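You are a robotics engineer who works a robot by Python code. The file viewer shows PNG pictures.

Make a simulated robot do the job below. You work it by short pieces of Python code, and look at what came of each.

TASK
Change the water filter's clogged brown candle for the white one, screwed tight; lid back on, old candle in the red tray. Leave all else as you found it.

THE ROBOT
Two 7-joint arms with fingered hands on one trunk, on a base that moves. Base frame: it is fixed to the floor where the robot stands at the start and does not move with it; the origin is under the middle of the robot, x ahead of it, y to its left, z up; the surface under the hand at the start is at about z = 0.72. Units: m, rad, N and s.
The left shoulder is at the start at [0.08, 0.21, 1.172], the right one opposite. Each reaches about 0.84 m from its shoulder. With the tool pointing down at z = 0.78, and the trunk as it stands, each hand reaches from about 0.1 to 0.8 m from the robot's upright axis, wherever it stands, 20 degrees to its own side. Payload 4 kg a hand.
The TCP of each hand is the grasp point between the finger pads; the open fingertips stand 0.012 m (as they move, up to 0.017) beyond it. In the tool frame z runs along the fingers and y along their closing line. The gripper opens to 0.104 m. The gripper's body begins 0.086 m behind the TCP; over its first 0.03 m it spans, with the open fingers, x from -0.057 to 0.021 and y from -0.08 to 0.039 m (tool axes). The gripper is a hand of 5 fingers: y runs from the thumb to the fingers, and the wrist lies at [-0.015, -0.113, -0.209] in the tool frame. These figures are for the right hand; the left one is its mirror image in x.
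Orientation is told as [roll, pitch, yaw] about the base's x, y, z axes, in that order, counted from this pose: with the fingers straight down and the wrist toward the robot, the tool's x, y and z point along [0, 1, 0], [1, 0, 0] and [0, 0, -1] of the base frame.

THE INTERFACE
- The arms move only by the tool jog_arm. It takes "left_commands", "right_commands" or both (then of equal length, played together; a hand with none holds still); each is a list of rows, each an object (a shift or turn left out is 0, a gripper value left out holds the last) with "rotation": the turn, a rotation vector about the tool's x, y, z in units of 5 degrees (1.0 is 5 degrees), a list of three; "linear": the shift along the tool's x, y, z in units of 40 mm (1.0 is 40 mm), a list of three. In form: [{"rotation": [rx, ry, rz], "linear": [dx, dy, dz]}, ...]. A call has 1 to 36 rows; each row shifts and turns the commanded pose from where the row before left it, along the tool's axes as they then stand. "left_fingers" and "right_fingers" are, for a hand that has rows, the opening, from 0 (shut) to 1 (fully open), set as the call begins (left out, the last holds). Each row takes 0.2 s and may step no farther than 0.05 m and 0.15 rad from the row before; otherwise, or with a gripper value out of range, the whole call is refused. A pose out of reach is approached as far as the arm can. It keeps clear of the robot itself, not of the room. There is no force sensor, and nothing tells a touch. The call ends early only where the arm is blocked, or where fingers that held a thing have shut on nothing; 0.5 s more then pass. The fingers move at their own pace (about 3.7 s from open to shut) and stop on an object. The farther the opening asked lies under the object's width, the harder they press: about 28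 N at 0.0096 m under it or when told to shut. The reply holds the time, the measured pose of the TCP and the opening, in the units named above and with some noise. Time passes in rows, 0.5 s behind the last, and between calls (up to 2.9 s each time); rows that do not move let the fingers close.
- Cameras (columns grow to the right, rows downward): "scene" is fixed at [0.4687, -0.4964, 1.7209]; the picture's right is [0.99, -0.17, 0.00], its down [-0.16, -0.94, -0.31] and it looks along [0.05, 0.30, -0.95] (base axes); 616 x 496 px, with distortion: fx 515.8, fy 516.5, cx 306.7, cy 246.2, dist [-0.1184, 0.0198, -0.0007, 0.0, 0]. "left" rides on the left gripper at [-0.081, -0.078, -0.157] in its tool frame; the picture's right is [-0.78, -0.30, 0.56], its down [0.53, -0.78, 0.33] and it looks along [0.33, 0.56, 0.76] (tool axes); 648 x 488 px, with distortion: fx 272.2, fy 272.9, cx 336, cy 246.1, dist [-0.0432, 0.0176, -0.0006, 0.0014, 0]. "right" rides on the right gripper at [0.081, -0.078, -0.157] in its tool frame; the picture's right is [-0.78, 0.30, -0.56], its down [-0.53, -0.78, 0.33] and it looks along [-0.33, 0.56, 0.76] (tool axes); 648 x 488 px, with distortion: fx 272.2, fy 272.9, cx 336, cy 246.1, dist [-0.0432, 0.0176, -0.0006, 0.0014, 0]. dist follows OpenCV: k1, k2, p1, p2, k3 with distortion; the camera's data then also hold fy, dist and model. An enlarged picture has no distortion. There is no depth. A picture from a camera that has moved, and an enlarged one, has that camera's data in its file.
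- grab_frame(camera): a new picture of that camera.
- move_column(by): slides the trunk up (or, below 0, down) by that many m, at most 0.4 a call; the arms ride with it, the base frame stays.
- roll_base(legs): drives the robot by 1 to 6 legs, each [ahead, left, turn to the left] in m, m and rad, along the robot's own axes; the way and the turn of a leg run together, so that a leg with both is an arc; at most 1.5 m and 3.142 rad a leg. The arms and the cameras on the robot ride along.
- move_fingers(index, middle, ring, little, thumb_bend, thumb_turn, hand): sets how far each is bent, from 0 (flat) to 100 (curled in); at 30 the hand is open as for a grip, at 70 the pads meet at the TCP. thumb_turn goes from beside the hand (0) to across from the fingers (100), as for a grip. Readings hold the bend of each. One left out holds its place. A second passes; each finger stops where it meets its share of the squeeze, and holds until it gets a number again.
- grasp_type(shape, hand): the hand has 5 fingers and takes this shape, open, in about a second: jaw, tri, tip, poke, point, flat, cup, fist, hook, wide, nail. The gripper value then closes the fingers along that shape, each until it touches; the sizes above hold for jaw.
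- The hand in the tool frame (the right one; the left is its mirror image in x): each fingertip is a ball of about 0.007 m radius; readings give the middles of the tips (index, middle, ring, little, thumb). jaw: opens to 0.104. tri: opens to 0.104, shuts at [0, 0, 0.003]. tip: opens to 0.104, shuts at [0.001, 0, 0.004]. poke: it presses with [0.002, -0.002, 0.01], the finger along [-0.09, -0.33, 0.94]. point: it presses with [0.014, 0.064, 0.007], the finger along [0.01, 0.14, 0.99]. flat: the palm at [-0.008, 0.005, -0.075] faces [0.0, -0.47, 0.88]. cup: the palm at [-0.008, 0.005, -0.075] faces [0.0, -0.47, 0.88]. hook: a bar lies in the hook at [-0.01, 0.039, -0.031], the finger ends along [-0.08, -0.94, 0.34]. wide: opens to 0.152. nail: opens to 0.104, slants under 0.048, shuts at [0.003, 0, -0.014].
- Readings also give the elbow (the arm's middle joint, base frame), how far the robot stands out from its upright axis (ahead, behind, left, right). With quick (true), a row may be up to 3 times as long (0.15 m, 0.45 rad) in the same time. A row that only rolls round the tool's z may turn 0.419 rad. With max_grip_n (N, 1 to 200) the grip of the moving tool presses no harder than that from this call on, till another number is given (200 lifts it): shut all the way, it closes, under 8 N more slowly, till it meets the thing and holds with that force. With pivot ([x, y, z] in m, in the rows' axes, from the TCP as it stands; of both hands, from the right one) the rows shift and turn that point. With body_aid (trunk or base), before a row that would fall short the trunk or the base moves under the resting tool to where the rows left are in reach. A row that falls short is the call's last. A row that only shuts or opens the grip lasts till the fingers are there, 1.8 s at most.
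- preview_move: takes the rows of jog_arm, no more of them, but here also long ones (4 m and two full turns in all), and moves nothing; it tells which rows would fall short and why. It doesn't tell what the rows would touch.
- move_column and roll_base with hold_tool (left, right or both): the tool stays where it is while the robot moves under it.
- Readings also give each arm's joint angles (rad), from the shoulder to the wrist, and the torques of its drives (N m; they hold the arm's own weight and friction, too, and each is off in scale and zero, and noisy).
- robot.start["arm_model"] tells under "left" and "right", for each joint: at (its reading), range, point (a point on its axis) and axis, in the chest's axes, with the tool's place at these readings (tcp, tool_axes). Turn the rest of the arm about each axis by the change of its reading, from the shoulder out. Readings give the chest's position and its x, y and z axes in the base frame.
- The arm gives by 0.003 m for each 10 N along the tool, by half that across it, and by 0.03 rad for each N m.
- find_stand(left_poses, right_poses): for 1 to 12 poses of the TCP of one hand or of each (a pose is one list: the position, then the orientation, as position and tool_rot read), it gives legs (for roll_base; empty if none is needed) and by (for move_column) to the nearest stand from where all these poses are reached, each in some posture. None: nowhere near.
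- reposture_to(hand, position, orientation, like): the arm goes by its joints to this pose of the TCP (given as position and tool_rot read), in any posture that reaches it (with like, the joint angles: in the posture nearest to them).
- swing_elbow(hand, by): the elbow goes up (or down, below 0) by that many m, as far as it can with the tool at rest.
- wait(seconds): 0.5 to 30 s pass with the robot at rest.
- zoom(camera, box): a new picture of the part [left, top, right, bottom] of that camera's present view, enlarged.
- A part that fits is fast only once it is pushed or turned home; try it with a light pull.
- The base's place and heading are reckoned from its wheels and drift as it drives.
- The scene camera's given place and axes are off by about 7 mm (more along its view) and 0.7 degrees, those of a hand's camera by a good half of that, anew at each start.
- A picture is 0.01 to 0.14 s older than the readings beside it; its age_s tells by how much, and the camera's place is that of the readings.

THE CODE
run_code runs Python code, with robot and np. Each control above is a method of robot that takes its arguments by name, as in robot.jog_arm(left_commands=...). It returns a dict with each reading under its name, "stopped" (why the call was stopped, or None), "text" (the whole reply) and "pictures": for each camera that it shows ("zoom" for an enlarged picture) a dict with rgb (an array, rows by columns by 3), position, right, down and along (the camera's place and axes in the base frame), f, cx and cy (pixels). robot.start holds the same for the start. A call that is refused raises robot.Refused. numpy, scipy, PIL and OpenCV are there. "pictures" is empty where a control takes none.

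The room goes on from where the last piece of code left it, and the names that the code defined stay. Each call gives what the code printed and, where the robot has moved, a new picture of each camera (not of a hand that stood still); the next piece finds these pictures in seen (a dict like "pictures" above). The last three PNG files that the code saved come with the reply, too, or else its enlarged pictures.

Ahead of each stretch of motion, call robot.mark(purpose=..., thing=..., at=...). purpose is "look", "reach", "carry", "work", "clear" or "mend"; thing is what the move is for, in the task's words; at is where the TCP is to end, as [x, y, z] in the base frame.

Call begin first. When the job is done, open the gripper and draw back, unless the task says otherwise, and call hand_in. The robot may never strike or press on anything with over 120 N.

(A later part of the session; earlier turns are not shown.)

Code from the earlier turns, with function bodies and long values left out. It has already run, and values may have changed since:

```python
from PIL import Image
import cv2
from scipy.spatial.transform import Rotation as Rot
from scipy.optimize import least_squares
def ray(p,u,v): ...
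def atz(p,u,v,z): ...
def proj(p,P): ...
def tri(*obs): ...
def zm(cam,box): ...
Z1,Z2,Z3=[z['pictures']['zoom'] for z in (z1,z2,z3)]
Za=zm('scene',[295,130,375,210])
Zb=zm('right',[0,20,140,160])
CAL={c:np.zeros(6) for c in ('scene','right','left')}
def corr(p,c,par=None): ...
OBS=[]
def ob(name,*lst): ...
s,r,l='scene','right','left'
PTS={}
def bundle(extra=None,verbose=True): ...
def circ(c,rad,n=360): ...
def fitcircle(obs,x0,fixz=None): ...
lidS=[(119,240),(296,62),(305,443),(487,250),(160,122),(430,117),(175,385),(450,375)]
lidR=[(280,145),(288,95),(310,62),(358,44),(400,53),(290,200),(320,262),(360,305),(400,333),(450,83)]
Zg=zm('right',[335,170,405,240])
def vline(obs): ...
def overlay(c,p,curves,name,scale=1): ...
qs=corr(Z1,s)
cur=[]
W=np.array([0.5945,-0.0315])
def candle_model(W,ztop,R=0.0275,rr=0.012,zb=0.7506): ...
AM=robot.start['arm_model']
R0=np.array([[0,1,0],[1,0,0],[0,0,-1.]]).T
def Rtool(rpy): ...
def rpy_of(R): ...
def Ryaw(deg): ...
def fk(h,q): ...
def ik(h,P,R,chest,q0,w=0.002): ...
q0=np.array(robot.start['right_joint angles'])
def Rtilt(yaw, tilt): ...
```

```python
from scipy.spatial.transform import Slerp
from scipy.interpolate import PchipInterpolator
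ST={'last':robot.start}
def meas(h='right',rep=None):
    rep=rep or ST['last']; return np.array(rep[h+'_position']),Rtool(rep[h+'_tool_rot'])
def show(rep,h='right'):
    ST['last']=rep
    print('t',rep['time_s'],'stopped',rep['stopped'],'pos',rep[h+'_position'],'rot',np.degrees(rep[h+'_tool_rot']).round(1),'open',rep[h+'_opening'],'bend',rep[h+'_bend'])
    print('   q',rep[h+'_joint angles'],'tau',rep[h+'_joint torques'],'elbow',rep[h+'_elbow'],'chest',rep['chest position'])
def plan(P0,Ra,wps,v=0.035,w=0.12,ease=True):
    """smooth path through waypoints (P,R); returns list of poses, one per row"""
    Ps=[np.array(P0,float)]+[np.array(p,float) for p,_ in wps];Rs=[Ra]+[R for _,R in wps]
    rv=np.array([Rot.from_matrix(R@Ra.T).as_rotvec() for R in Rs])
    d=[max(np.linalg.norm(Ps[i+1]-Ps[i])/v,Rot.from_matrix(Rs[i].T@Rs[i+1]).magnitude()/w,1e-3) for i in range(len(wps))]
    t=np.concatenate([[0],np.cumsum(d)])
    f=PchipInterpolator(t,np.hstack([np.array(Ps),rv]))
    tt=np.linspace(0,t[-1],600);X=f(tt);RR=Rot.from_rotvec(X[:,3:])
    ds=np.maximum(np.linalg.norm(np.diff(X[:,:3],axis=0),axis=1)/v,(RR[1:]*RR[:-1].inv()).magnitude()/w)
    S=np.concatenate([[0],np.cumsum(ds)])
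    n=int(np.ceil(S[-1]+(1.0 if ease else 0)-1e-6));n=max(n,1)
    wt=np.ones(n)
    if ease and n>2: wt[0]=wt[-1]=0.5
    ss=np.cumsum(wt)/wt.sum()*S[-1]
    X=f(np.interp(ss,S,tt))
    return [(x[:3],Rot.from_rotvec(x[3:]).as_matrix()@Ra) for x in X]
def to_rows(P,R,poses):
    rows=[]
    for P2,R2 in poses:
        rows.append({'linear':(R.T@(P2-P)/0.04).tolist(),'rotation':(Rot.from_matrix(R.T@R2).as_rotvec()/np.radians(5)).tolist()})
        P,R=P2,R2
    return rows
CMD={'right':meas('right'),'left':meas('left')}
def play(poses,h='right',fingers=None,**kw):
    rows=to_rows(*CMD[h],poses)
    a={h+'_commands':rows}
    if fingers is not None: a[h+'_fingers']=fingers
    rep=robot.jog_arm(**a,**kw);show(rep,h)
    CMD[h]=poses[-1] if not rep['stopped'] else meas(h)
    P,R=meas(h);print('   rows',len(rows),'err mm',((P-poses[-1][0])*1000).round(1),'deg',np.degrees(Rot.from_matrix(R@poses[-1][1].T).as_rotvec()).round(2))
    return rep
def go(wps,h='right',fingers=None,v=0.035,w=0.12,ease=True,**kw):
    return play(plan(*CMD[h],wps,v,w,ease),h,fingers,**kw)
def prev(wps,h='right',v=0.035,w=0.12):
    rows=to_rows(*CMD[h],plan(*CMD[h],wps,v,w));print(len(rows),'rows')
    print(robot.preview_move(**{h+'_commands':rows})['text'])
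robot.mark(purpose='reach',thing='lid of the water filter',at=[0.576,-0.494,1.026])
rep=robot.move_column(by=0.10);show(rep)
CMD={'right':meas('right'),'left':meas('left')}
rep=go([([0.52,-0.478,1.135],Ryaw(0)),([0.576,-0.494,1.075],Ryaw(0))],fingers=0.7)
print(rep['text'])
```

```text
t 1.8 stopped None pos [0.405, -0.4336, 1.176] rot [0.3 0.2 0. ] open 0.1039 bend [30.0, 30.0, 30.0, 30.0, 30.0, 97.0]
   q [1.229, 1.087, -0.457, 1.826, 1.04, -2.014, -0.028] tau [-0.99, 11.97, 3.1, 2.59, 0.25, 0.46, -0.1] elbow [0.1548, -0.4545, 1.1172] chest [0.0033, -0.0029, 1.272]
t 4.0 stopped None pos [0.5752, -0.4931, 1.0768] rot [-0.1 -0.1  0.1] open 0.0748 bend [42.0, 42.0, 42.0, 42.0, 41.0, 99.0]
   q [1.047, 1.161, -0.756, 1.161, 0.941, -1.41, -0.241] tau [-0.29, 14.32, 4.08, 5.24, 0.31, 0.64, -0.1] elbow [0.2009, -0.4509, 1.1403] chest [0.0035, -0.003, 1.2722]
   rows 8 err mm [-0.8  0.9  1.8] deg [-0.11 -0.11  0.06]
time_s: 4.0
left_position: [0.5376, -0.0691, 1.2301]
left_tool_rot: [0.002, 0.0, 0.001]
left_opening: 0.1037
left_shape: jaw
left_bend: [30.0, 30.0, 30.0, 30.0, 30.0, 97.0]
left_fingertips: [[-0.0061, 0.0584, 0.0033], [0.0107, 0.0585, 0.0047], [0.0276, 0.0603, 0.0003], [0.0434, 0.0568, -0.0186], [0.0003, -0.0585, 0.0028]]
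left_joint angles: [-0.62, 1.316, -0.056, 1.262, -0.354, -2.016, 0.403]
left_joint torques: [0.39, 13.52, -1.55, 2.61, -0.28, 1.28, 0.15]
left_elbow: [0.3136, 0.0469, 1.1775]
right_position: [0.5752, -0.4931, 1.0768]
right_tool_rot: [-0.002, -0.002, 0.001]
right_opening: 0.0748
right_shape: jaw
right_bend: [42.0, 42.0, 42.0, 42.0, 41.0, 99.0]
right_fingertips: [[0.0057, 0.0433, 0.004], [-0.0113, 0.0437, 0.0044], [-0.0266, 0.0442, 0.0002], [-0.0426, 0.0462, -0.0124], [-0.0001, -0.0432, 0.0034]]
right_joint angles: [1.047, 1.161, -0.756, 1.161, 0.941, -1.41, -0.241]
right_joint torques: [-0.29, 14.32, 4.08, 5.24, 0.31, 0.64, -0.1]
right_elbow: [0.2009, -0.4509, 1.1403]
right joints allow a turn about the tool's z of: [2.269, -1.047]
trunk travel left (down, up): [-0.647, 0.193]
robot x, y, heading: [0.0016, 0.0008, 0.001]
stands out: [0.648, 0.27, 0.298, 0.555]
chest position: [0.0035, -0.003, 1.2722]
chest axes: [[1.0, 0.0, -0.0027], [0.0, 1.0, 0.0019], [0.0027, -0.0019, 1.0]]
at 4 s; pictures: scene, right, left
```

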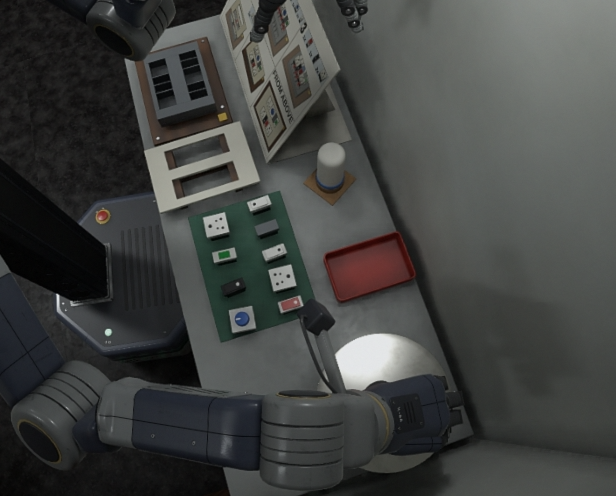

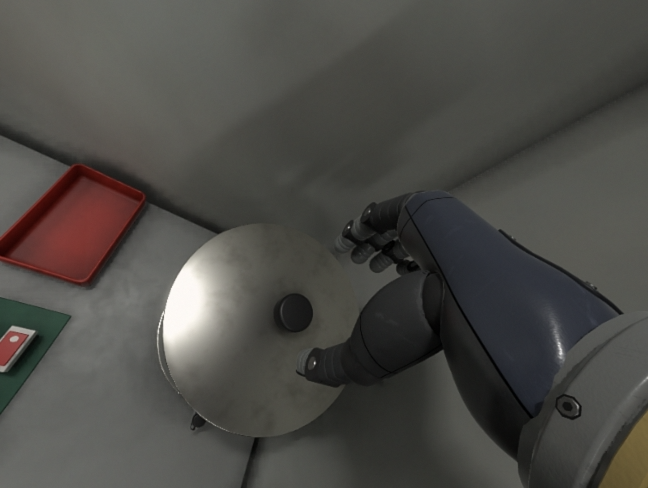

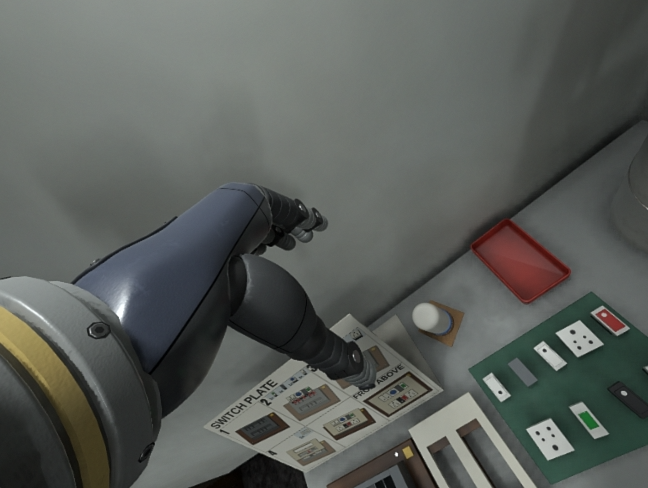

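```python
S1=dict(seen)
Zh=zm('right',[255,280,335,345])
Zi=zm('right',[130,210,400,450])
Zj=zm('right',[0,270,130,400])
```

```text
at 4 s; pictures: 017_zoom.png, 018_zoom.png, 019_zoom.png
```

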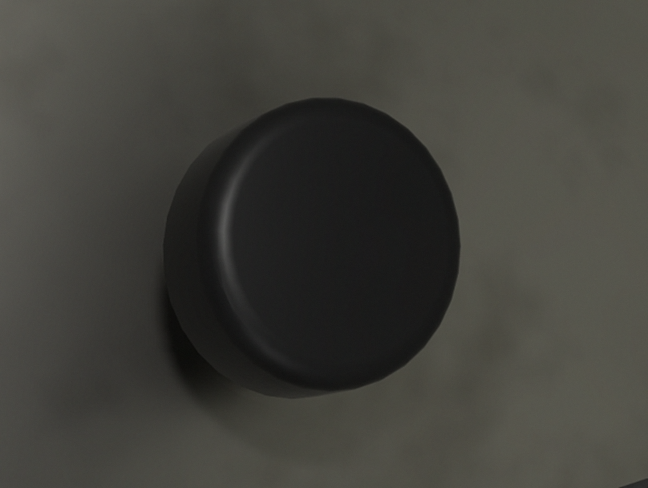

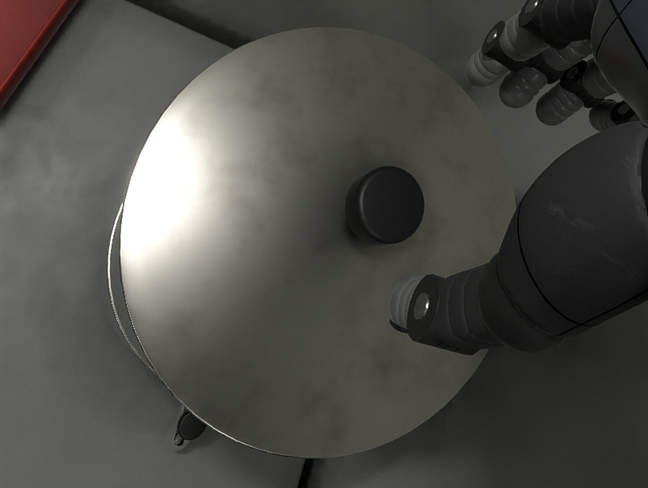

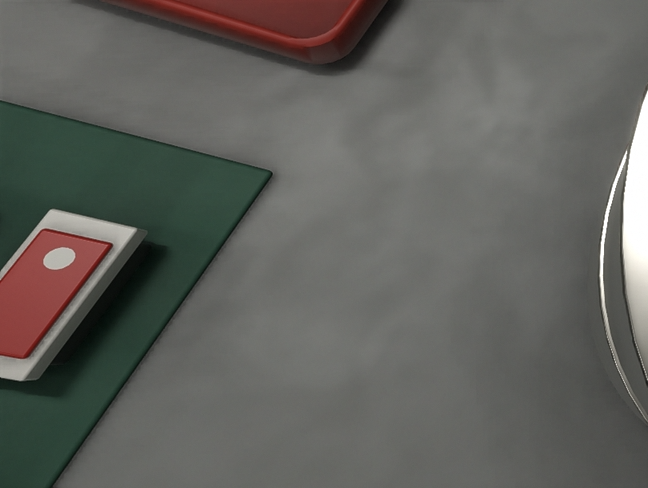

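```python
ob('m1',(r,Zj,272,172));ob('red',(r,Zj,59,258));ob('knob',(s,Z1,308,243.5),(r,Zh,333,243))
sol=bundle()
lidR2=[(121,245),(135,160),(180,90),(240,46),(330,27),(420,53),(130,318),(160,378),(230,438),(315,458),(400,437),(460,392)]
print('lid',fitcircle([(s,Z1,lidS),(r,Z3,lidR),(r,Zi,lidR2)],[.6,-.5,.95,.1]))
print('lid hand only',fitcircle([(r,Z3,lidR),(r,Zi,lidR2)],[.6,-.5,.95,.1]))
kn=fitcircle([(s,Z1,[(342,243),(308,209),(308,278)]),(r,Zh,[(330,97),(400,122),(445,178),(460,245),(440,320),(390,375)]),(r,Zg,[(425,191),(455,197)])],[.577,-.495,1.02,.016]);print('knob top',kn)
for z in (1.005,1.01,1.015): print(fitcircle([(r,Zh,[(164,250),(175,195),(172,305),(195,352),(240,386),(290,398)])],[.577,-.495,z,.016],z))
```

```text
cost 5.556497350722275 maxres 1.0072428322448201
scene [ 0.005  -0.0044 -0.003   0.     -0.0042  0.0053]
right [ 0.0042  0.0016 -0.001   0.0012 -0.0006  0.0034]
left [-0.0016  0.0018  0.0011  0.0005  0.0012 -0.0035]
bsw [ 0.375  -0.2337  0.7609]
c1 [ 0.535  -0.0302  0.7263]
c2 [ 0.5869 -0.0903  0.7263]
c3 [ 0.6475 -0.038   0.7264]
e1 [0.6559 0.0549 0.7254]
knob [ 0.5746 -0.4923  1.0211]
m1 [ 0.5219 -0.3045  0.7253]
m2 [ 0.4838 -0.0387  0.7253]
m3 [ 0.3253 -0.3335  0.7253]
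red [ 0.4788 -0.2862  0.7631]
sock [ 0.4732 -0.2331  0.7578]
sock2 [ 0.3345 -0.1058  0.7573]
tap [ 0.4668 -0.5155  0.7835]
wsw [ 0.4632 -0.1789  0.7624]
wsw2 [ 0.4284 -0.0756  0.7616]
lid (array([ 0.5751, -0.4918,  0.9938,  0.0937]), np.float64(0.0014433150300798558))
lid hand only (array([ 0.5735, -0.4905,  0.9954,  0.0927]), np.float64(0.0010848490038968817))
knob top (array([ 0.5738, -0.491 ,  1.0271,  0.0156]), np.float64(0.0017368137812989858))
(array([ 0.5766, -0.4944,  1.005 ,  0.0164]), np.float64(0.00018165352177832578))
(array([ 0.5749, -0.4925,  1.01  ,  0.0161]), np.float64(0.00017764466821884942))
(array([ 0.5732, -0.4907,  1.015 ,  0.0157]), np.float64(0.00017363563635204235))
at 4 s; pictures: none, as the robot has not moved
```

```python
for p in (S1['right'],Zh,Zi,Zj): print(p['position'],p['along'],p['right'])
robot.mark(purpose='reach',thing='lid of the water filter',at=[0.575,-0.491,1.019])
rep=go([([0.5755,-0.4915,1.018],Ryaw(0))],fingers=0.5,v=0.02)
def grip(val,h='right',n=1,**kw):
    rep=robot.jog_arm(**{h+'_commands':[{}]*n,h+'_fingers':val},**kw);show(rep,h);print('   tips',rep[h+'_fingertips']);return rep
rep=grip(0.0)
```

```text
[ 0.4967 -0.4101  1.2333] [ 0.5583 -0.3356 -0.7587] [ 0.2952 -0.7743  0.5597]
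[ 0.4967 -0.4101  1.2333] [ 0.5583 -0.3356 -0.7587] [ 0.2952 -0.7743  0.5597]
[ 0.4967 -0.4101  1.2333] [ 0.5583 -0.3356 -0.7587] [ 0.2952 -0.7743  0.5597]
[ 0.4967 -0.4101  1.2333] [ 0.5583 -0.3356 -0.7587] [ 0.2952 -0.7743  0.5597]
t 6.0 stopped None pos [0.5739, -0.4889, 1.021] rot [-0.1 -0.1  0.1] open 0.0513 bend [50.0, 50.0, 50.0, 50.0, 50.0, 100.0]
   q [1.059, 1.038, -0.78, 1.173, 0.885, -1.319, -0.278] tau [-0.26, 13.88, 4.07, 5.5, 0.36, 0.47, -0.11] elbow [0.1901, -0.4357, 1.1087] chest [0.0037, -0.0029, 1.2722]
   rows 4 err mm [-1.6  2.6  3. ] deg [-0.11 -0.11  0.06]
t 8.1 stopped None pos [0.5738, -0.4889, 1.021] rot [-0.1 -0.1  0.1] open 0.021 bend [64.0, 62.0, 67.0, 67.0, 59.0, 100.0]
   q [1.059, 1.038, -0.78, 1.173, 0.885, -1.319, -0.279] tau [-0.61, 14.3, 3.75, 5.56, 0.37, 0.53, -0.16] elbow [0.1901, -0.4357, 1.1087] chest [0.0036, -0.0028, 1.2722]
   tips [[0.0057, 0.0166, 0.0036], [-0.011, 0.0169, 0.0043], [-0.0275, 0.0109, -0.0001], [-0.043, 0.0131, -0.0116], [0.0013, -0.0213, 0.0035]]
at 8 s; pictures: scene, right
```

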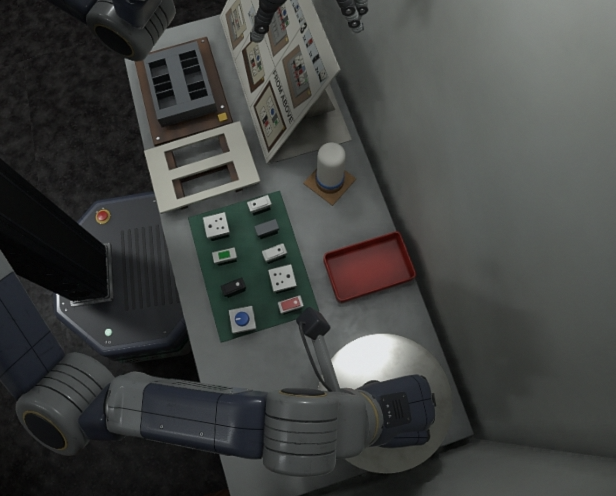

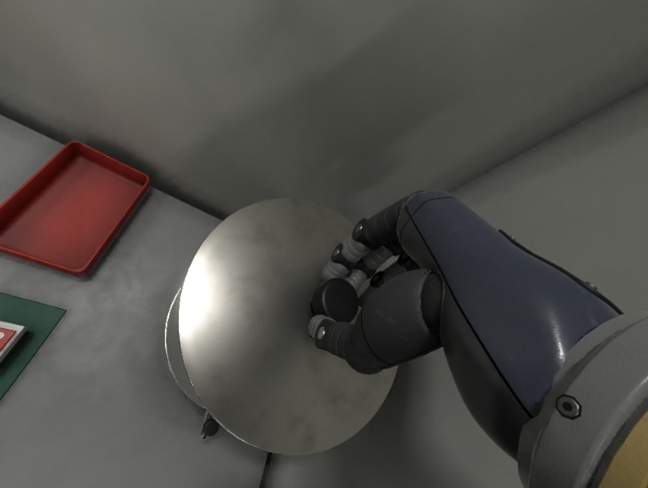

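```python
S2=dict(seen)
Zk=zm('right',[285,235,405,355])
Zl=zm('right',[150,185,420,465])
LIDGRIP=meas()
```

```text
at 8 s; pictures: 023_zoom.png, 024_zoom.png
```

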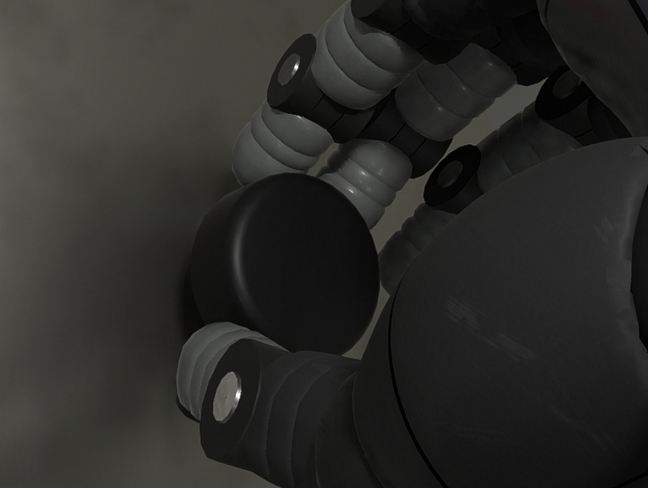

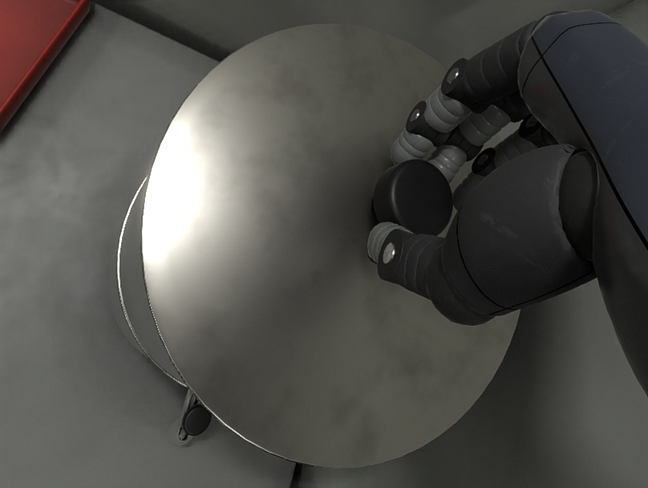

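```python
def sync(h='right'): CMD[h]=meas(h)
sync()
robot.mark(purpose='carry',thing='lid of the water filter',at=[0.385,-0.43,0.76])
P,R=meas()
rep=go([(P+[0,0,0.05],R)],v=0.012)
Zm=zm('right',[150,185,420,465])
```

```text
t 9.7 stopped None pos [0.5751, -0.4902, 1.073] rot [ 0.  -0.1  0.1] open 0.0191 bend [63.0, 62.0, 67.0, 67.0, 59.0, 100.0]
   q [1.038, 1.138, -0.733, 1.173, 0.915, -1.417, -0.244] tau [-0.18, 15.67, 4.41, 5.25, 0.49, 0.67, -0.17] elbow [0.2047, -0.4454, 1.1338] chest [0.0032, -0.0024, 1.2715]
   rows 6 err mm [ 1.3 -1.3  2. ] deg [0.11 0.   0.  ]
at 10 s; pictures: scene, right, 026_zoom.png
```

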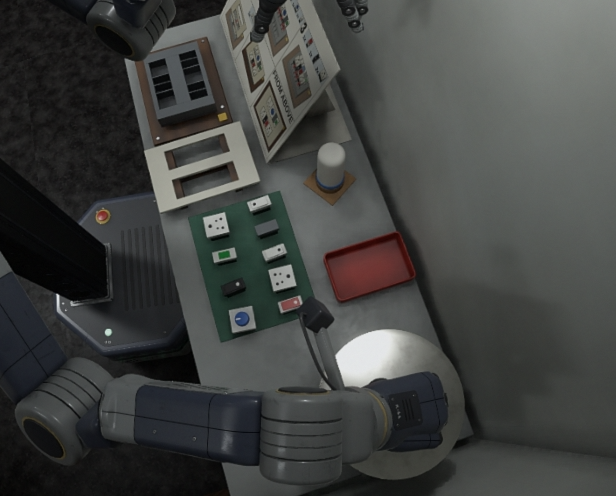

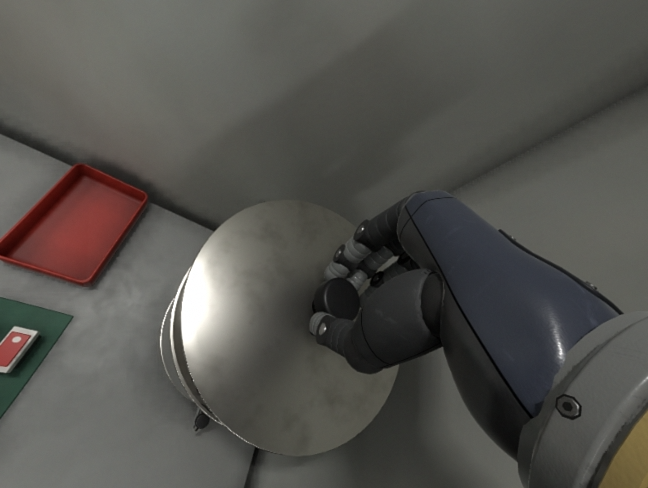

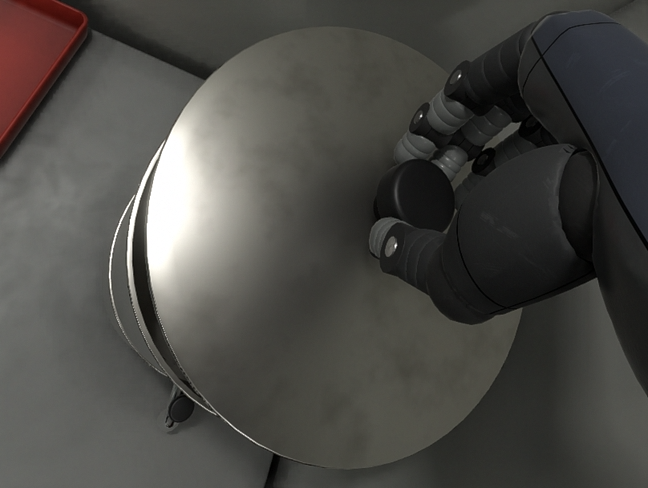

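```python
sync()
robot.mark(purpose='carry',thing='lid of the water filter',at=[0.369,-0.44,0.76])
wps=[([0.42,-0.452,1.073],Ryaw(0)),([0.37,-0.44,1.035],Ryaw(0)),([0.369,-0.44,0.785],Ryaw(0))]
poses=plan(*CMD['right'],wps,v=0.03)
print(np.array([p for p,_ in poses]))
rep=play(poses)
```

```text
[[ 0.5606 -0.4866  1.073 ]
 [ 0.5317 -0.4794  1.073 ]
 [ 0.5027 -0.4722  1.073 ]
 [ 0.4737 -0.4651  1.073 ]
 [ 0.4447 -0.458   1.073 ]
 [ 0.4158 -0.451   1.0726]
 [ 0.3895 -0.4446  1.0606]
 [ 0.3706 -0.4401  1.0386]
 [ 0.3697 -0.44    1.0088]
 [ 0.3694 -0.44    0.9789]
 [ 0.3693 -0.44    0.9491]
 [ 0.3692 -0.44    0.9193]
 [ 0.3691 -0.44    0.8894]
 [ 0.369  -0.44    0.8596]
 [ 0.369  -0.44    0.8298]
 [ 0.369  -0.44    0.7999]
 [ 0.369  -0.44    0.785 ]]
t 13.5 stopped None pos [0.3691, -0.4432, 0.7845] rot [ 0.  -0.1  0.1] open 0.019 bend [65.0, 61.0, 67.0, 67.0, 59.0, 100.0]
   q [1.55, 0.08, -0.641, 1.517, 0.585, -1.199, -1.014] tau [-0.44, 5.33, 0.61, 7.96, 0.83, 0.18, -0.16] elbow [0.0711, -0.22, 0.9702] chest [0.0021, -0.0012, 1.2719]
   rows 17 err mm [ 0.1 -3.2 -0.5] deg [ 0.   -0.11  0.06]
at 13 s; pictures: scene, right
```

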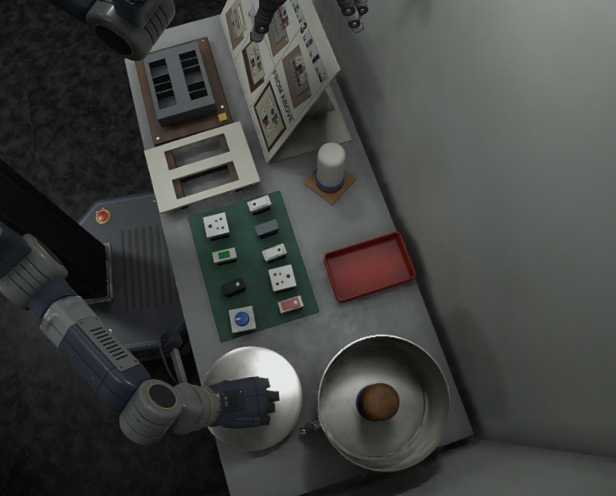

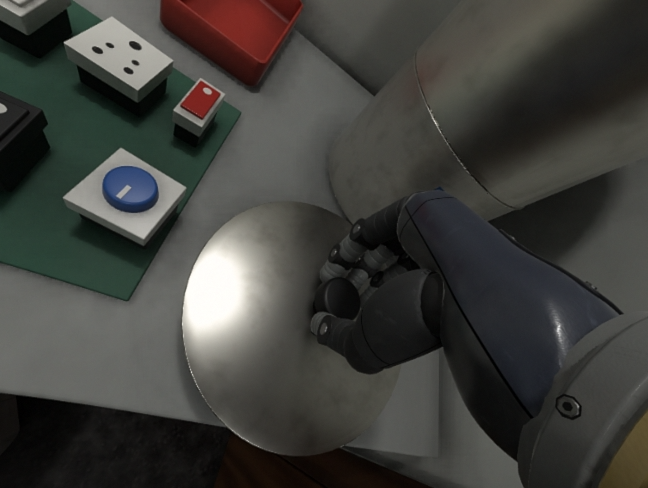

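```python
S3=dict(seen)
Zn=zm('right',[20,20,300,320])
Zo=zm('scene',[280,310,490,490])
Zp=zm('scene',[340,365,420,440])
```

```text
at 13 s; pictures: 030_zoom.png, 031_zoom.png, 032_zoom.png
```

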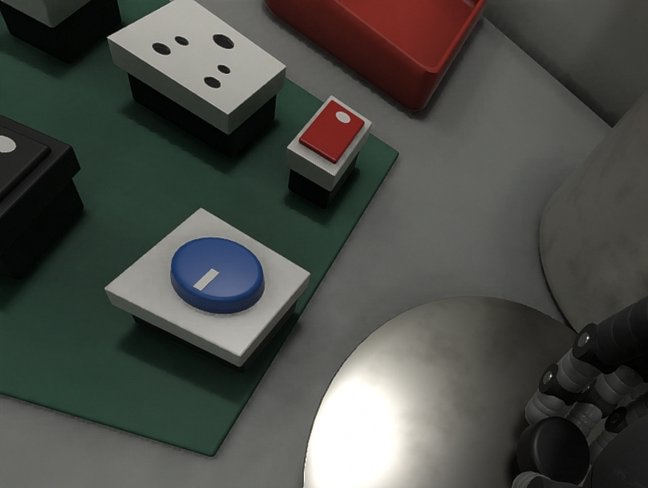

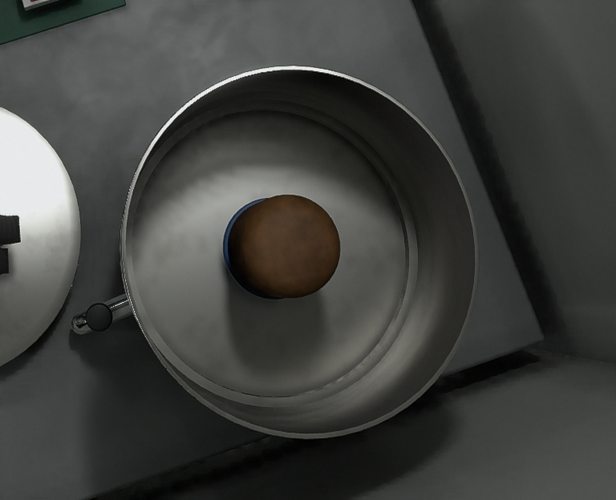

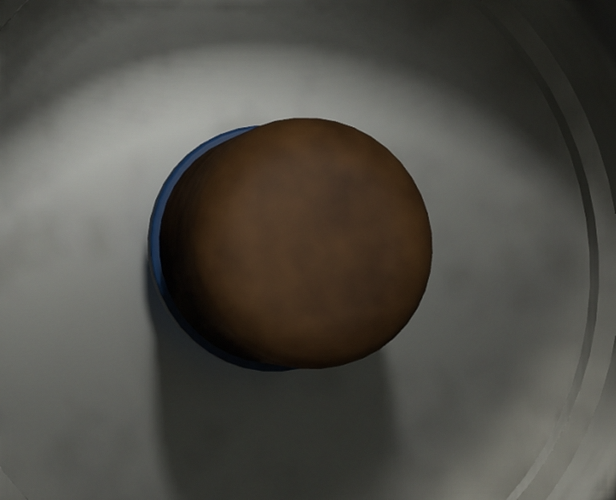

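```python
ob('m1',(r,Zn,398,154));ob('red',(r,Zn,343,117));ob('sock',(r,Zn,223,41));ob('m3',(r,Zn,213,455));ob('knob',(r,Zk,306,265))
sol=bundle()
lidR3=[(143,245),(155,160),(190,90),(250,43),(335,24),(410,40),(150,310),(180,378),(250,442),(340,467),(420,448),(490,385)]
print('lid',fitcircle([(s,Z1,lidS),(r,Z3,lidR),(r,Zi,lidR2),(r,Zl,lidR3)],[.6,-.5,.95,.1]))
print('lid hand only',fitcircle([(r,Z3,lidR),(r,Zi,lidR2),(r,Zl,lidR3)],[.6,-.5,.95,.1]))
print('seam',fitcircle([(r,Z3,[(184,250),(190,205),(205,177),(195,297),(220,335),(260,368),(300,381)]),(r,S3['right'],[(417,75),(428,112),(450,148),(480,184),(510,206)])],[.6,-.5,.85,.1]))
for z in (0.94,0.95,0.96,0.97): print(fitcircle([(s,Zp,[(305,118),(380,143),(420,190),(432,245),(418,300),(380,346),(310,368)])],[.575,-.492,z,.027],z))
for z in (0.85,0.86,0.87,0.88): print(fitcircle([(s,Zp,[(148,248),(160,195),(195,149),(245,127),(163,305),(200,349),(260,371)])],[.575,-.492,z,.027],z))
for z in (0.985,0.99): print('rim',fitcircle([(s,Zo,[(121,245),(295,66),(478,250),(305,438),(165,125),(425,118),(175,382),(440,372)])],[.575,-.492,z,.09],z))
```

```text
cost 12.466951390200816 maxres 1.8989064517657792
scene [-0.0003 -0.0052 -0.0047 -0.0013 -0.0085  0.0069]
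right [ 0.     -0.003  -0.0044  0.0028 -0.0013  0.0044]
left [-0.004   0.0032  0.0002  0.0018  0.0021 -0.0034]
bsw [ 0.3731 -0.2346  0.7614]
c1 [ 0.5323 -0.0311  0.7257]
c2 [ 0.5843 -0.0911  0.7257]
c3 [ 0.6445 -0.0389  0.7257]
e1 [0.6528 0.0539 0.7245]
knob [ 0.5718 -0.4904  1.0299]
m1 [ 0.5198 -0.3052  0.7243]
m2 [ 0.4812 -0.0396  0.7243]
m3 [ 0.3227 -0.3341  0.7242]
red [ 0.4768 -0.2869  0.7623]
sock [ 0.471  -0.2338  0.7591]
sock2 [ 0.3323 -0.107   0.7573]
tap [ 0.4651 -0.5155  0.7845]
wsw [ 0.461  -0.1798  0.7627]
wsw2 [ 0.426  -0.0766  0.7614]
lid (array([ 0.5743, -0.4921,  0.9936,  0.0932]), np.float64(0.00223382907129388))
lid hand only (array([ 0.5743, -0.4924,  0.9935,  0.0932]), np.float64(0.0018268185310049562))
seam (array([ 0.5736, -0.4907,  0.8578,  0.09  ]), np.float64(0.002203405465981509))
(array([ 0.5755, -0.4909,  0.94  ,  0.027 ]), np.float64(0.0003878911259331333))
(array([ 0.5741, -0.4908,  0.95  ,  0.0267]), np.float64(0.0003828980540829009))
(array([ 0.5728, -0.4907,  0.96  ,  0.0263]), np.float64(0.0003779029902297622))
(array([ 0.5714, -0.4907,  0.97  ,  0.026 ]), np.float64(0.0003729123588164761))
(array([ 0.5761, -0.4914,  0.85  ,  0.0297]), np.float64(0.00031157247920187564))
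(array([ 0.5748, -0.4913,  0.86  ,  0.0293]), np.float64(0.0003079785413380928))
(array([ 0.5736, -0.4912,  0.87  ,  0.029 ]), np.float64(0.00030438487036609993))
(array([ 0.5724, -0.4912,  0.88  ,  0.0286]), np.float64(0.0003007911679869628))
rim (array([ 0.5743, -0.4907,  0.985 ,  0.0923]), np.float64(0.0020704012578728337))
rim (array([ 0.5736, -0.4907,  0.99  ,  0.0917]), np.float64(0.002056257643465481))
at 13 s; pictures: none, as the robot has not moved
```

```python
sync()
rep=go([([0.370,-0.441,0.760],Ryaw(0))],v=0.007)
Zq=zm('right',[150,185,420,465])
```

```text
t 14.8 stopped None pos [0.3681, -0.4396, 0.7598] rot [-0.2 -0.2  0.1] open 0.0189 bend [65.0, 62.0, 67.0, 67.0, 59.0, 100.0]
   q [1.543, 0.07, -0.63, 1.442, 0.602, -1.127, -1.068] tau [-0.86, 4.66, 0.52, 7.07, 0.84, 0.26, -0.22] elbow [0.0686, -0.2153, 0.9767] chest [0.0017, -0.001, 1.2719]
   rows 5 err mm [-1.9  1.4 -0.2] deg [-0.17 -0.23  0.11]
at 15 s; pictures: scene, right, 034_zoom.png
```

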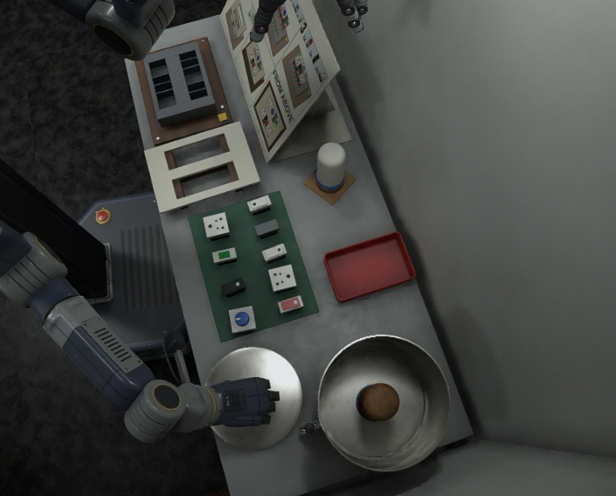

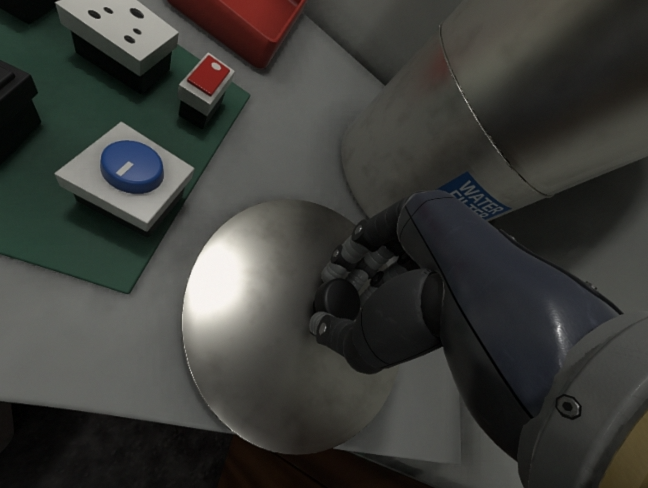

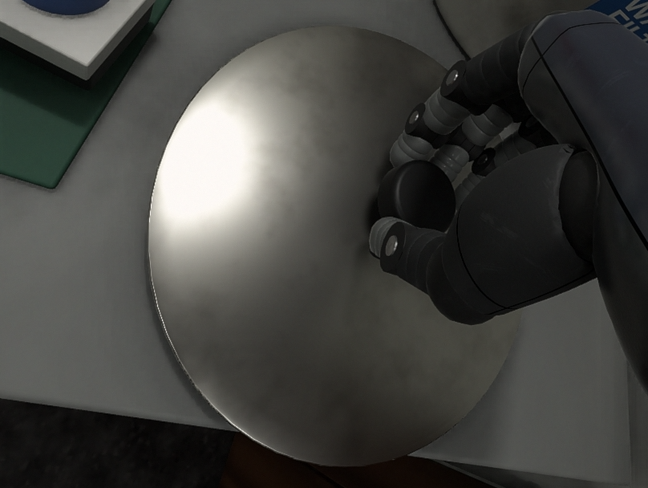

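```python
sync();P,R=meas()
rep=go([(P+[0,0,-0.003],R)],v=0.004,ease=False)
Zq2=zm('right',[150,185,420,465])
a=cv2.cvtColor(Zq['rgb'],cv2.COLOR_RGB2GRAY);b=cv2.cvtColor(Zq2['rgb'],cv2.COLOR_RGB2GRAY)
Image.fromarray(np.dstack([a,b,b])).save('a.png')
```

```text
t 15.3 stopped None pos [0.3683, -0.44, 0.7582] rot [-0.4 -0.6 -0.1] open 0.0189 bend [65.0, 62.0, 67.0, 67.0, 59.0, 100.0]
   q [1.545, 0.066, -0.628, 1.44, 0.604, -1.121, -1.077] tau [-1.41, 4.28, 0.06, 4.99, 0.32, -0.36, -0.13] elbow [0.0692, -0.2144, 0.9702] chest [0.0013, -0.0008, 1.2724]
   rows 1 err mm [ 0.2 -0.4  1.4] deg [-0.23 -0.34 -0.17]
at 15 s; pictures: scene, a.png
```

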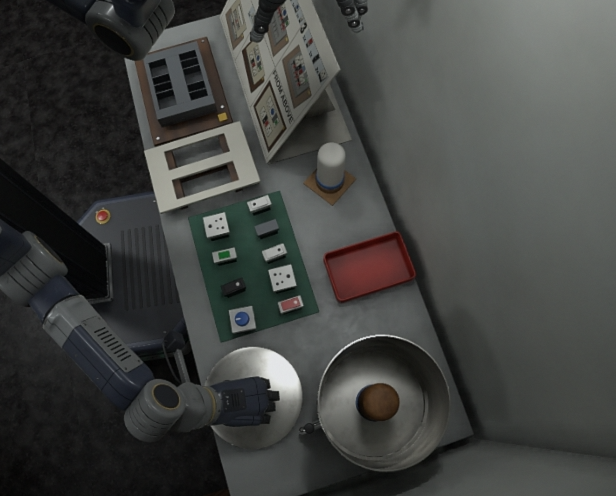

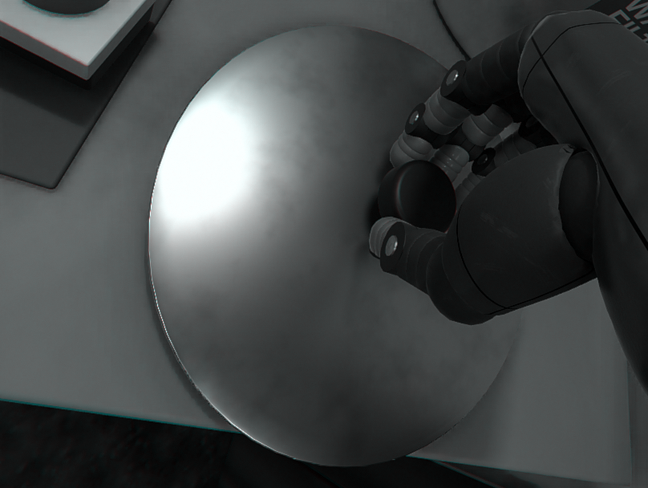

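```python
LIDSET=meas()
robot.mark(purpose='clear',thing='lid of the water filter',at=[0.37,-0.44,0.95])
rep=grip(0.55)
sync()
C=np.array([0.574,-0.4912]);OFF=np.array([-0.006,-0.001,0])
def cpose(yaw,z,C_=None,off=None):
    C_=C if C_ is None else C_;off=OFF if off is None else off
    R=Ryaw(yaw);return np.array([C_[0],C_[1],z])-R@off,R
wps=[([0.368,-0.44,0.82],Ryaw(0)),([0.385,-0.443,0.99],Ryaw(-35)),([0.48,-0.467,1.045],Ryaw(-70)),cpose(-100,1.02)]
prev(wps)
robot.mark(purpose='reach',thing='clogged brown candle',at=cpose(-100,0.935)[0].tolist())
rep=go(wps,fingers=0.8)
```

```text
t 16.7 stopped None pos [0.3672, -0.439, 0.7553] rot [-0.2 -0.1  0.1] open 0.0559 bend [48.0, 48.0, 48.0, 48.0, 50.0, 100.0]
   q [1.543, 0.065, -0.63, 1.433, 0.599, -1.121, -1.075] tau [-0.65, 5.3, 0.38, 7.16, 0.8, 0.11, -0.15] elbow [0.0692, -0.2144, 0.9702] chest [0.0018, -0.0012, 1.2723]
   tips [[0.0063, 0.0355, 0.0047], [-0.0116, 0.0355, 0.0038], [-0.0268, 0.0361, 0.0006], [-0.0429, 0.0382, -0.0124], [0.0003, -0.0366, 0.0028]]
19 rows
every row is in reach
right fingertips at the last pose, as now bent (base frame): [[0.582, -0.529, 1.016], [0.565, -0.527, 1.016], [0.549, -0.524, 1.019], [0.533, -0.525, 1.032], [0.589, -0.457, 1.016]]
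t 20.9 stopped None pos [0.5816, -0.4935, 1.0172] rot [  -0.1    0.  -100.2] open 0.0817 bend [38.0, 38.0, 38.0, 38.0, 39.0, 98.0]
   q [0.527, 1.124, -0.527, 0.834, -0.18, -1.833, 1.433] tau [-0.16, 15.5, 1.13, 6.2, -0.7, -0.16, -0.1] elbow [0.3025, -0.3484, 1.1264] chest [0.0051, -0.0027, 1.2722]
   rows 19 err mm [ 1.9 -0.3 -2.8] deg [ 0.02  0.11 -0.21]
at 21 s; pictures: scene, right
```

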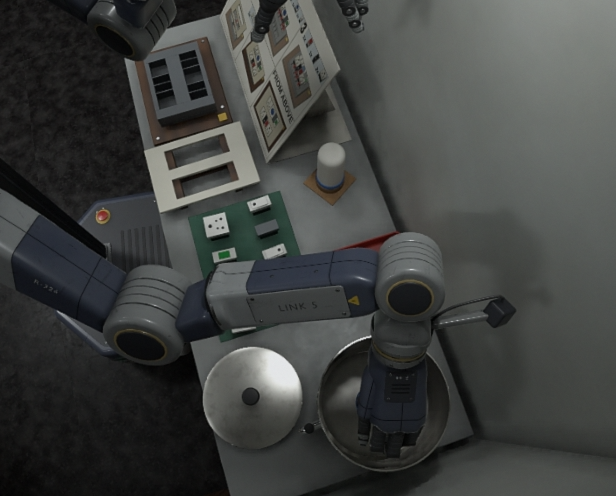

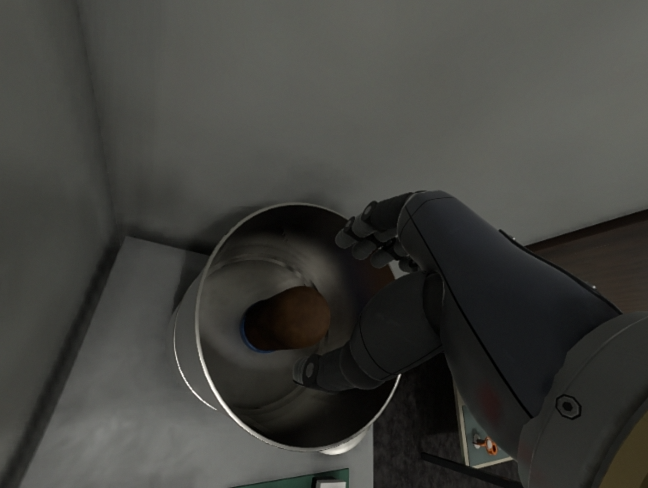

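```python
S4=dict(seen)
def bright(p,name,g=0.6):
    Image.fromarray((255*(p['rgb']/255.)**g).astype(np.uint8)).save(name)
Zr=zm('right',[170,190,420,460]);Zs=zm('right',[230,275,340,365]);Zt=zm('scene',[190,340,330,460])
bright(Zr,'a.png');bright(Zs,'b.png');bright(Zt,'c.png',0.8)
```

```text
at 21 s; pictures: a.png, b.png, c.png
```

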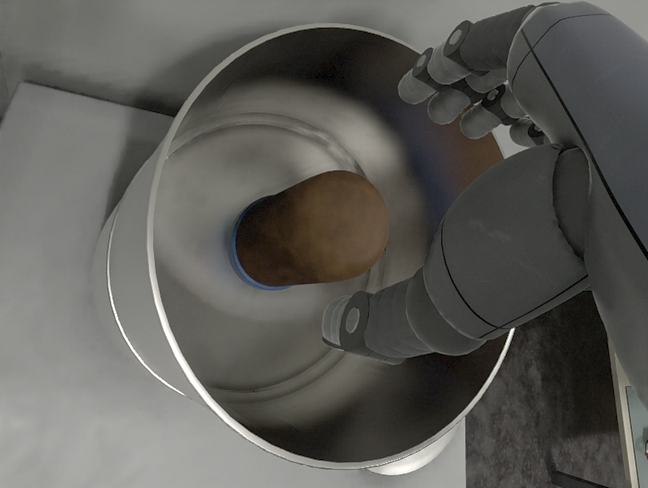

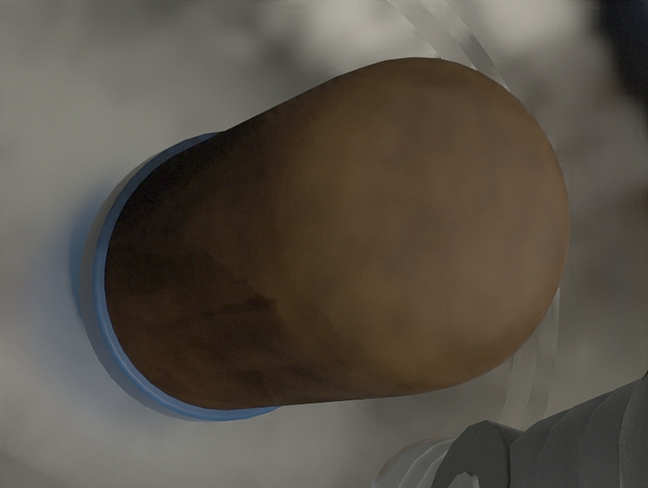

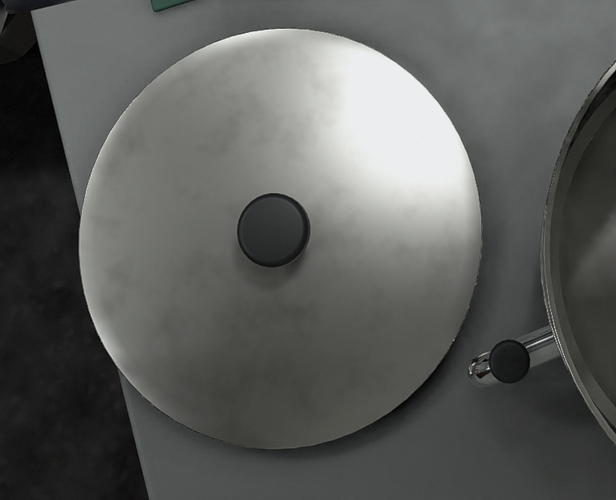

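```python
ob('tc',(s,Z1,543,341),(r,Zr,20,82));ob('m3',(r,S4['right'],349,468))
ob('tap',(r,Zl,197,420))
CIRC=[('lid',s,Z1,lidS),('lid',r,Z3,lidR),('lid',r,Zi,lidR2),('lid',r,Zl,lidR3),
 ('rim',s,Zo,[(121,245),(295,66),(478,250),(305,438)]),
 ('rim',r,Zr,[(147,230),(160,150),(320,23),(158,315),(345,469),(195,88),(250,42),(400,42),(215,408),(270,452),(440,440),(495,378)]),
 ('ctop',s,Zp,[(305,118),(380,143),(420,190),(432,245),(418,300),(380,346),(310,368)]),
 ('ctop',r,Zs,[(420,57),(490,78),(545,135),(570,220),(555,300),(500,363),(440,389)]),
 ('cbase',s,Zp,[(159,248),(170,196),(205,152)]),
 ('cbase',r,Zs,[(105,280),(115,225),(145,175),(190,146),(115,335),(150,385),(215,409)])]
CIRC0={'lid':[.994,.094],'rim':[.99,.092],'ctop':[.953,.027],'cbase':[.866,.027]}
TIPS=[(Zr,ST['last'],[(412,90),(443,108),(476,122)])]
def bundle2():
    names=sorted({o[0] for o in OBS});cn=list(CIRC0)
    X0=[tri(*[(corr(o[2],o[1]),o[3],o[4]) for o in OBS if o[0]==n])[0] for n in names]
    cams=['scene','right','left']
    key=lambda p:tuple(np.round(p['position'],4))
    keys=sorted({key(o[2]) for o in OBS+CIRC if o[1]=='right'})
    n1=18+3*len(names);n2=n1+2+2*len(cn)
    def res(x):
        out=[];par={c:x[6*i:6*i+6] for i,c in enumerate(cams)}
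        X=dict(zip(names,x[18:n1].reshape(-1,3)));ax=x[n1:n1+2];cc=dict(zip(cn,x[n1+2:n2].reshape(-1,2)))
        pn=dict(zip(keys,x[n2:].reshape(-1,6)));cache={}
        def cam(c,p):
            if id(p) not in cache: cache[id(p)]=corr(p,c,par[c]+pn.get(key(p),0))
            return cache[id(p)]
        for n,c,p,u,v in OBS:
            out+=list((proj(cam(c,p),X[n])[0]-[u,v])/np.hypot(1.0,p['f']*(0.002 if n=='knob' and c!='scene' else 0.0005)))
        for n,c,p,pts in CIRC:
            q=cam(c,p);pts=np.array(pts,float)
            d=np.outer((pts[:,0]-q['cx'])/q['f'],q['right'])+np.outer((pts[:,1]-q['cy'])/q['f'],q['down'])+q['along']
            P=q['position']+d*((cc[n][0]-q['position'][2])/d[:,2])[:,None]
            out+=list((np.linalg.norm(P[:,:2]-ax,axis=1)-cc[n][1])/0.0008)
        for p,rp,px in TIPS:
            P,R=meas('right',rp);T=np.array(rp['right_fingertips'])[:len(px)]@R.T+P
            out+=list(((proj(corr(p,'right',par['right']),T)-px)/(p['f']*0.004)).ravel())
        for c in cams:
            k=1 if c=='scene' else 0.55
            out+=list(par[c][:3]/(k*0.0075))+list(par[c][3:]/(k*np.array([.0045,.0045,.007])))
        for k in keys: out+=list(pn[k][:3]/0.002)+list(pn[k][3:]/0.001)
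        out+=[(X['m1'][2]-X['m2'][2])/.0005,(X['m1'][2]-X['m3'][2])/.0005,(X['c1'][2]-X['c2'][2])/.0005,(X['c1'][2]-X['c3'][2])/.0005,(X['c1'][2]-X['m1'][2]-0.001)/.002,(X['e1'][2]-X['m1'][2])/.002,(X['tc'][2]-X['m1'][2]+.001)/.002]
        out+=list((X['knob'][:2]-ax)/0.001)
        return np.array(out)
    x0=np.concatenate([np.concatenate([CAL[c] for c in cams]),np.ravel(X0),C,np.ravel([CIRC0[k] for k in cn]),np.zeros(6*len(keys))])
    sol=least_squares(res,x0,x_scale=0.01,loss='soft_l1',max_nfev=30)
    for i,c in enumerate(cams): CAL[c]=sol.x[6*i:6*i+6];print(c,CAL[c])
    PTS.update(zip(names,sol.x[18:n1].reshape(-1,3)))
    for n in ('c1','c2','c3','m1','tc','knob','tap'): print(n,PTS[n])
    print('cost',sol.cost,np.abs(sol.fun).max(),'axis',sol.x[n1:n1+2],dict(zip(cn,sol.x[n1+2:n2].reshape(-1,2))))
    print(sol.x[n2:].reshape(-1,6))
    return sol.x[n1:n1+2]
ax=bundle2()
for n,z in (('ctop',.953),('cbase',.866)): print(n,fitcircle([c[1:] for c in CIRC if c[0]==n and c[1]==r],[.575,-.49,z,.027],z))
```

```text
scene [ 0.0028 -0.0076  0.0008  0.0001 -0.0053  0.008 ]
right [-0.0019  0.0001 -0.0017 -0.0013  0.0004  0.0045]
left [-0.0026  0.0046  0.0025  0.0015  0.0039 -0.0023]
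c1 [ 0.5322 -0.0296  0.7226]
c2 [ 0.5839 -0.09    0.7226]
c3 [ 0.6447 -0.0379  0.7227]
m1 [ 0.5185 -0.3045  0.7215]
tc [ 0.7602 -0.5824  0.7208]
knob [ 0.5714 -0.4916  1.0224]
tap [ 0.4626 -0.5145  0.7811]
cost 26.5405066600591 2.385325699076502 axis [ 0.572  -0.4916] {'lid': array([0.991 , 0.0935]), 'rim': array([0.989 , 0.0913]), 'ctop': array([0.9564, 0.026 ]), 'cbase': array([0.8704, 0.0272])}
[[ 0.0002  0.0003 -0.      0.0001 -0.0004  0.0007]
 [ 0.0004  0.0005  0.0006 -0.0001 -0.0002 -0.0007]
 [ 0.0001  0.0004 -0.0007 -0.0002  0.0001 -0.0003]
 [-0.0001 -0.0004 -0.0002  0.0015  0.0001  0.0001]
 [-0.0009 -0.0003 -0.0001 -0.0003  0.0002  0.0003]]
ctop (array([ 0.57  , -0.4928,  0.953 ,  0.0266]), np.float64(0.0004688016941130982))
cbase (array([ 0.5704, -0.4932,  0.866 ,  0.0278]), np.float64(0.0003717570941694434))
at 21 s; pictures: none, as the robot has not moved
```

```python
C=np.array([0.572,-0.4917]);sync()
robot.mark(purpose='reach',thing='clogged brown candle',at=cpose(-100,0.937)[0].tolist())
rep=go([cpose(-100,0.99),cpose(-100,0.937)],v=0.022)
P,R=meas();print('axis in tool',R.T@(np.array([*C,P[2]])-P))
if not rep['stopped'] and np.linalg.norm((P-cpose(-100,0.937)[0])[:2])<0.003:
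    rep=grip(0.0)
    Zu=zm('right',[180,170,430,440]);bright(Zu,'a.png')
```

```text
t 22.3 stopped None pos [0.5765, -0.4957, 0.938] rot [  -0.1   -0.1 -100.1] open 0.0817 bend [38.0, 38.0, 38.0, 38.0, 39.0, 98.0]
   q [0.522, 1.002, -0.529, 0.771, -0.209, -1.676, 1.513] tau [-0.09, 15.26, 0.82, 6.64, -0.74, -0.18, -0.1] elbow [0.285, -0.3401, 1.0944] chest [0.0046, -0.0027, 1.2722]
   rows 5 err mm [-1.2 -2.   1. ] deg [-0.1   0.08 -0.1 ]
axis in tool [-0.0051 -0.0031 -0.    ]
t 24.6 stopped None pos [0.579, -0.4952, 0.9391] rot [  -0.1   -0.1 -100. ] open 0.0381 bend [56.0, 54.0, 60.0, 61.0, 55.0, 100.0]
   q [0.522, 1.002, -0.531, 0.773, -0.209, -1.674, 1.511] tau [0.22, 15.13, 1.24, 5.8, -0.66, -0.6, -0.22] elbow [0.285, -0.3401, 1.0944] chest [0.0048, -0.0027, 1.2722]
   tips [[0.0061, 0.0255, 0.0037], [-0.011, 0.0282, 0.0038], [-0.0286, 0.0211, -0.0003], [-0.0436, 0.022, -0.0122], [0.0007, -0.0326, 0.0032]]
at 25 s; pictures: scene, right, a.png
```

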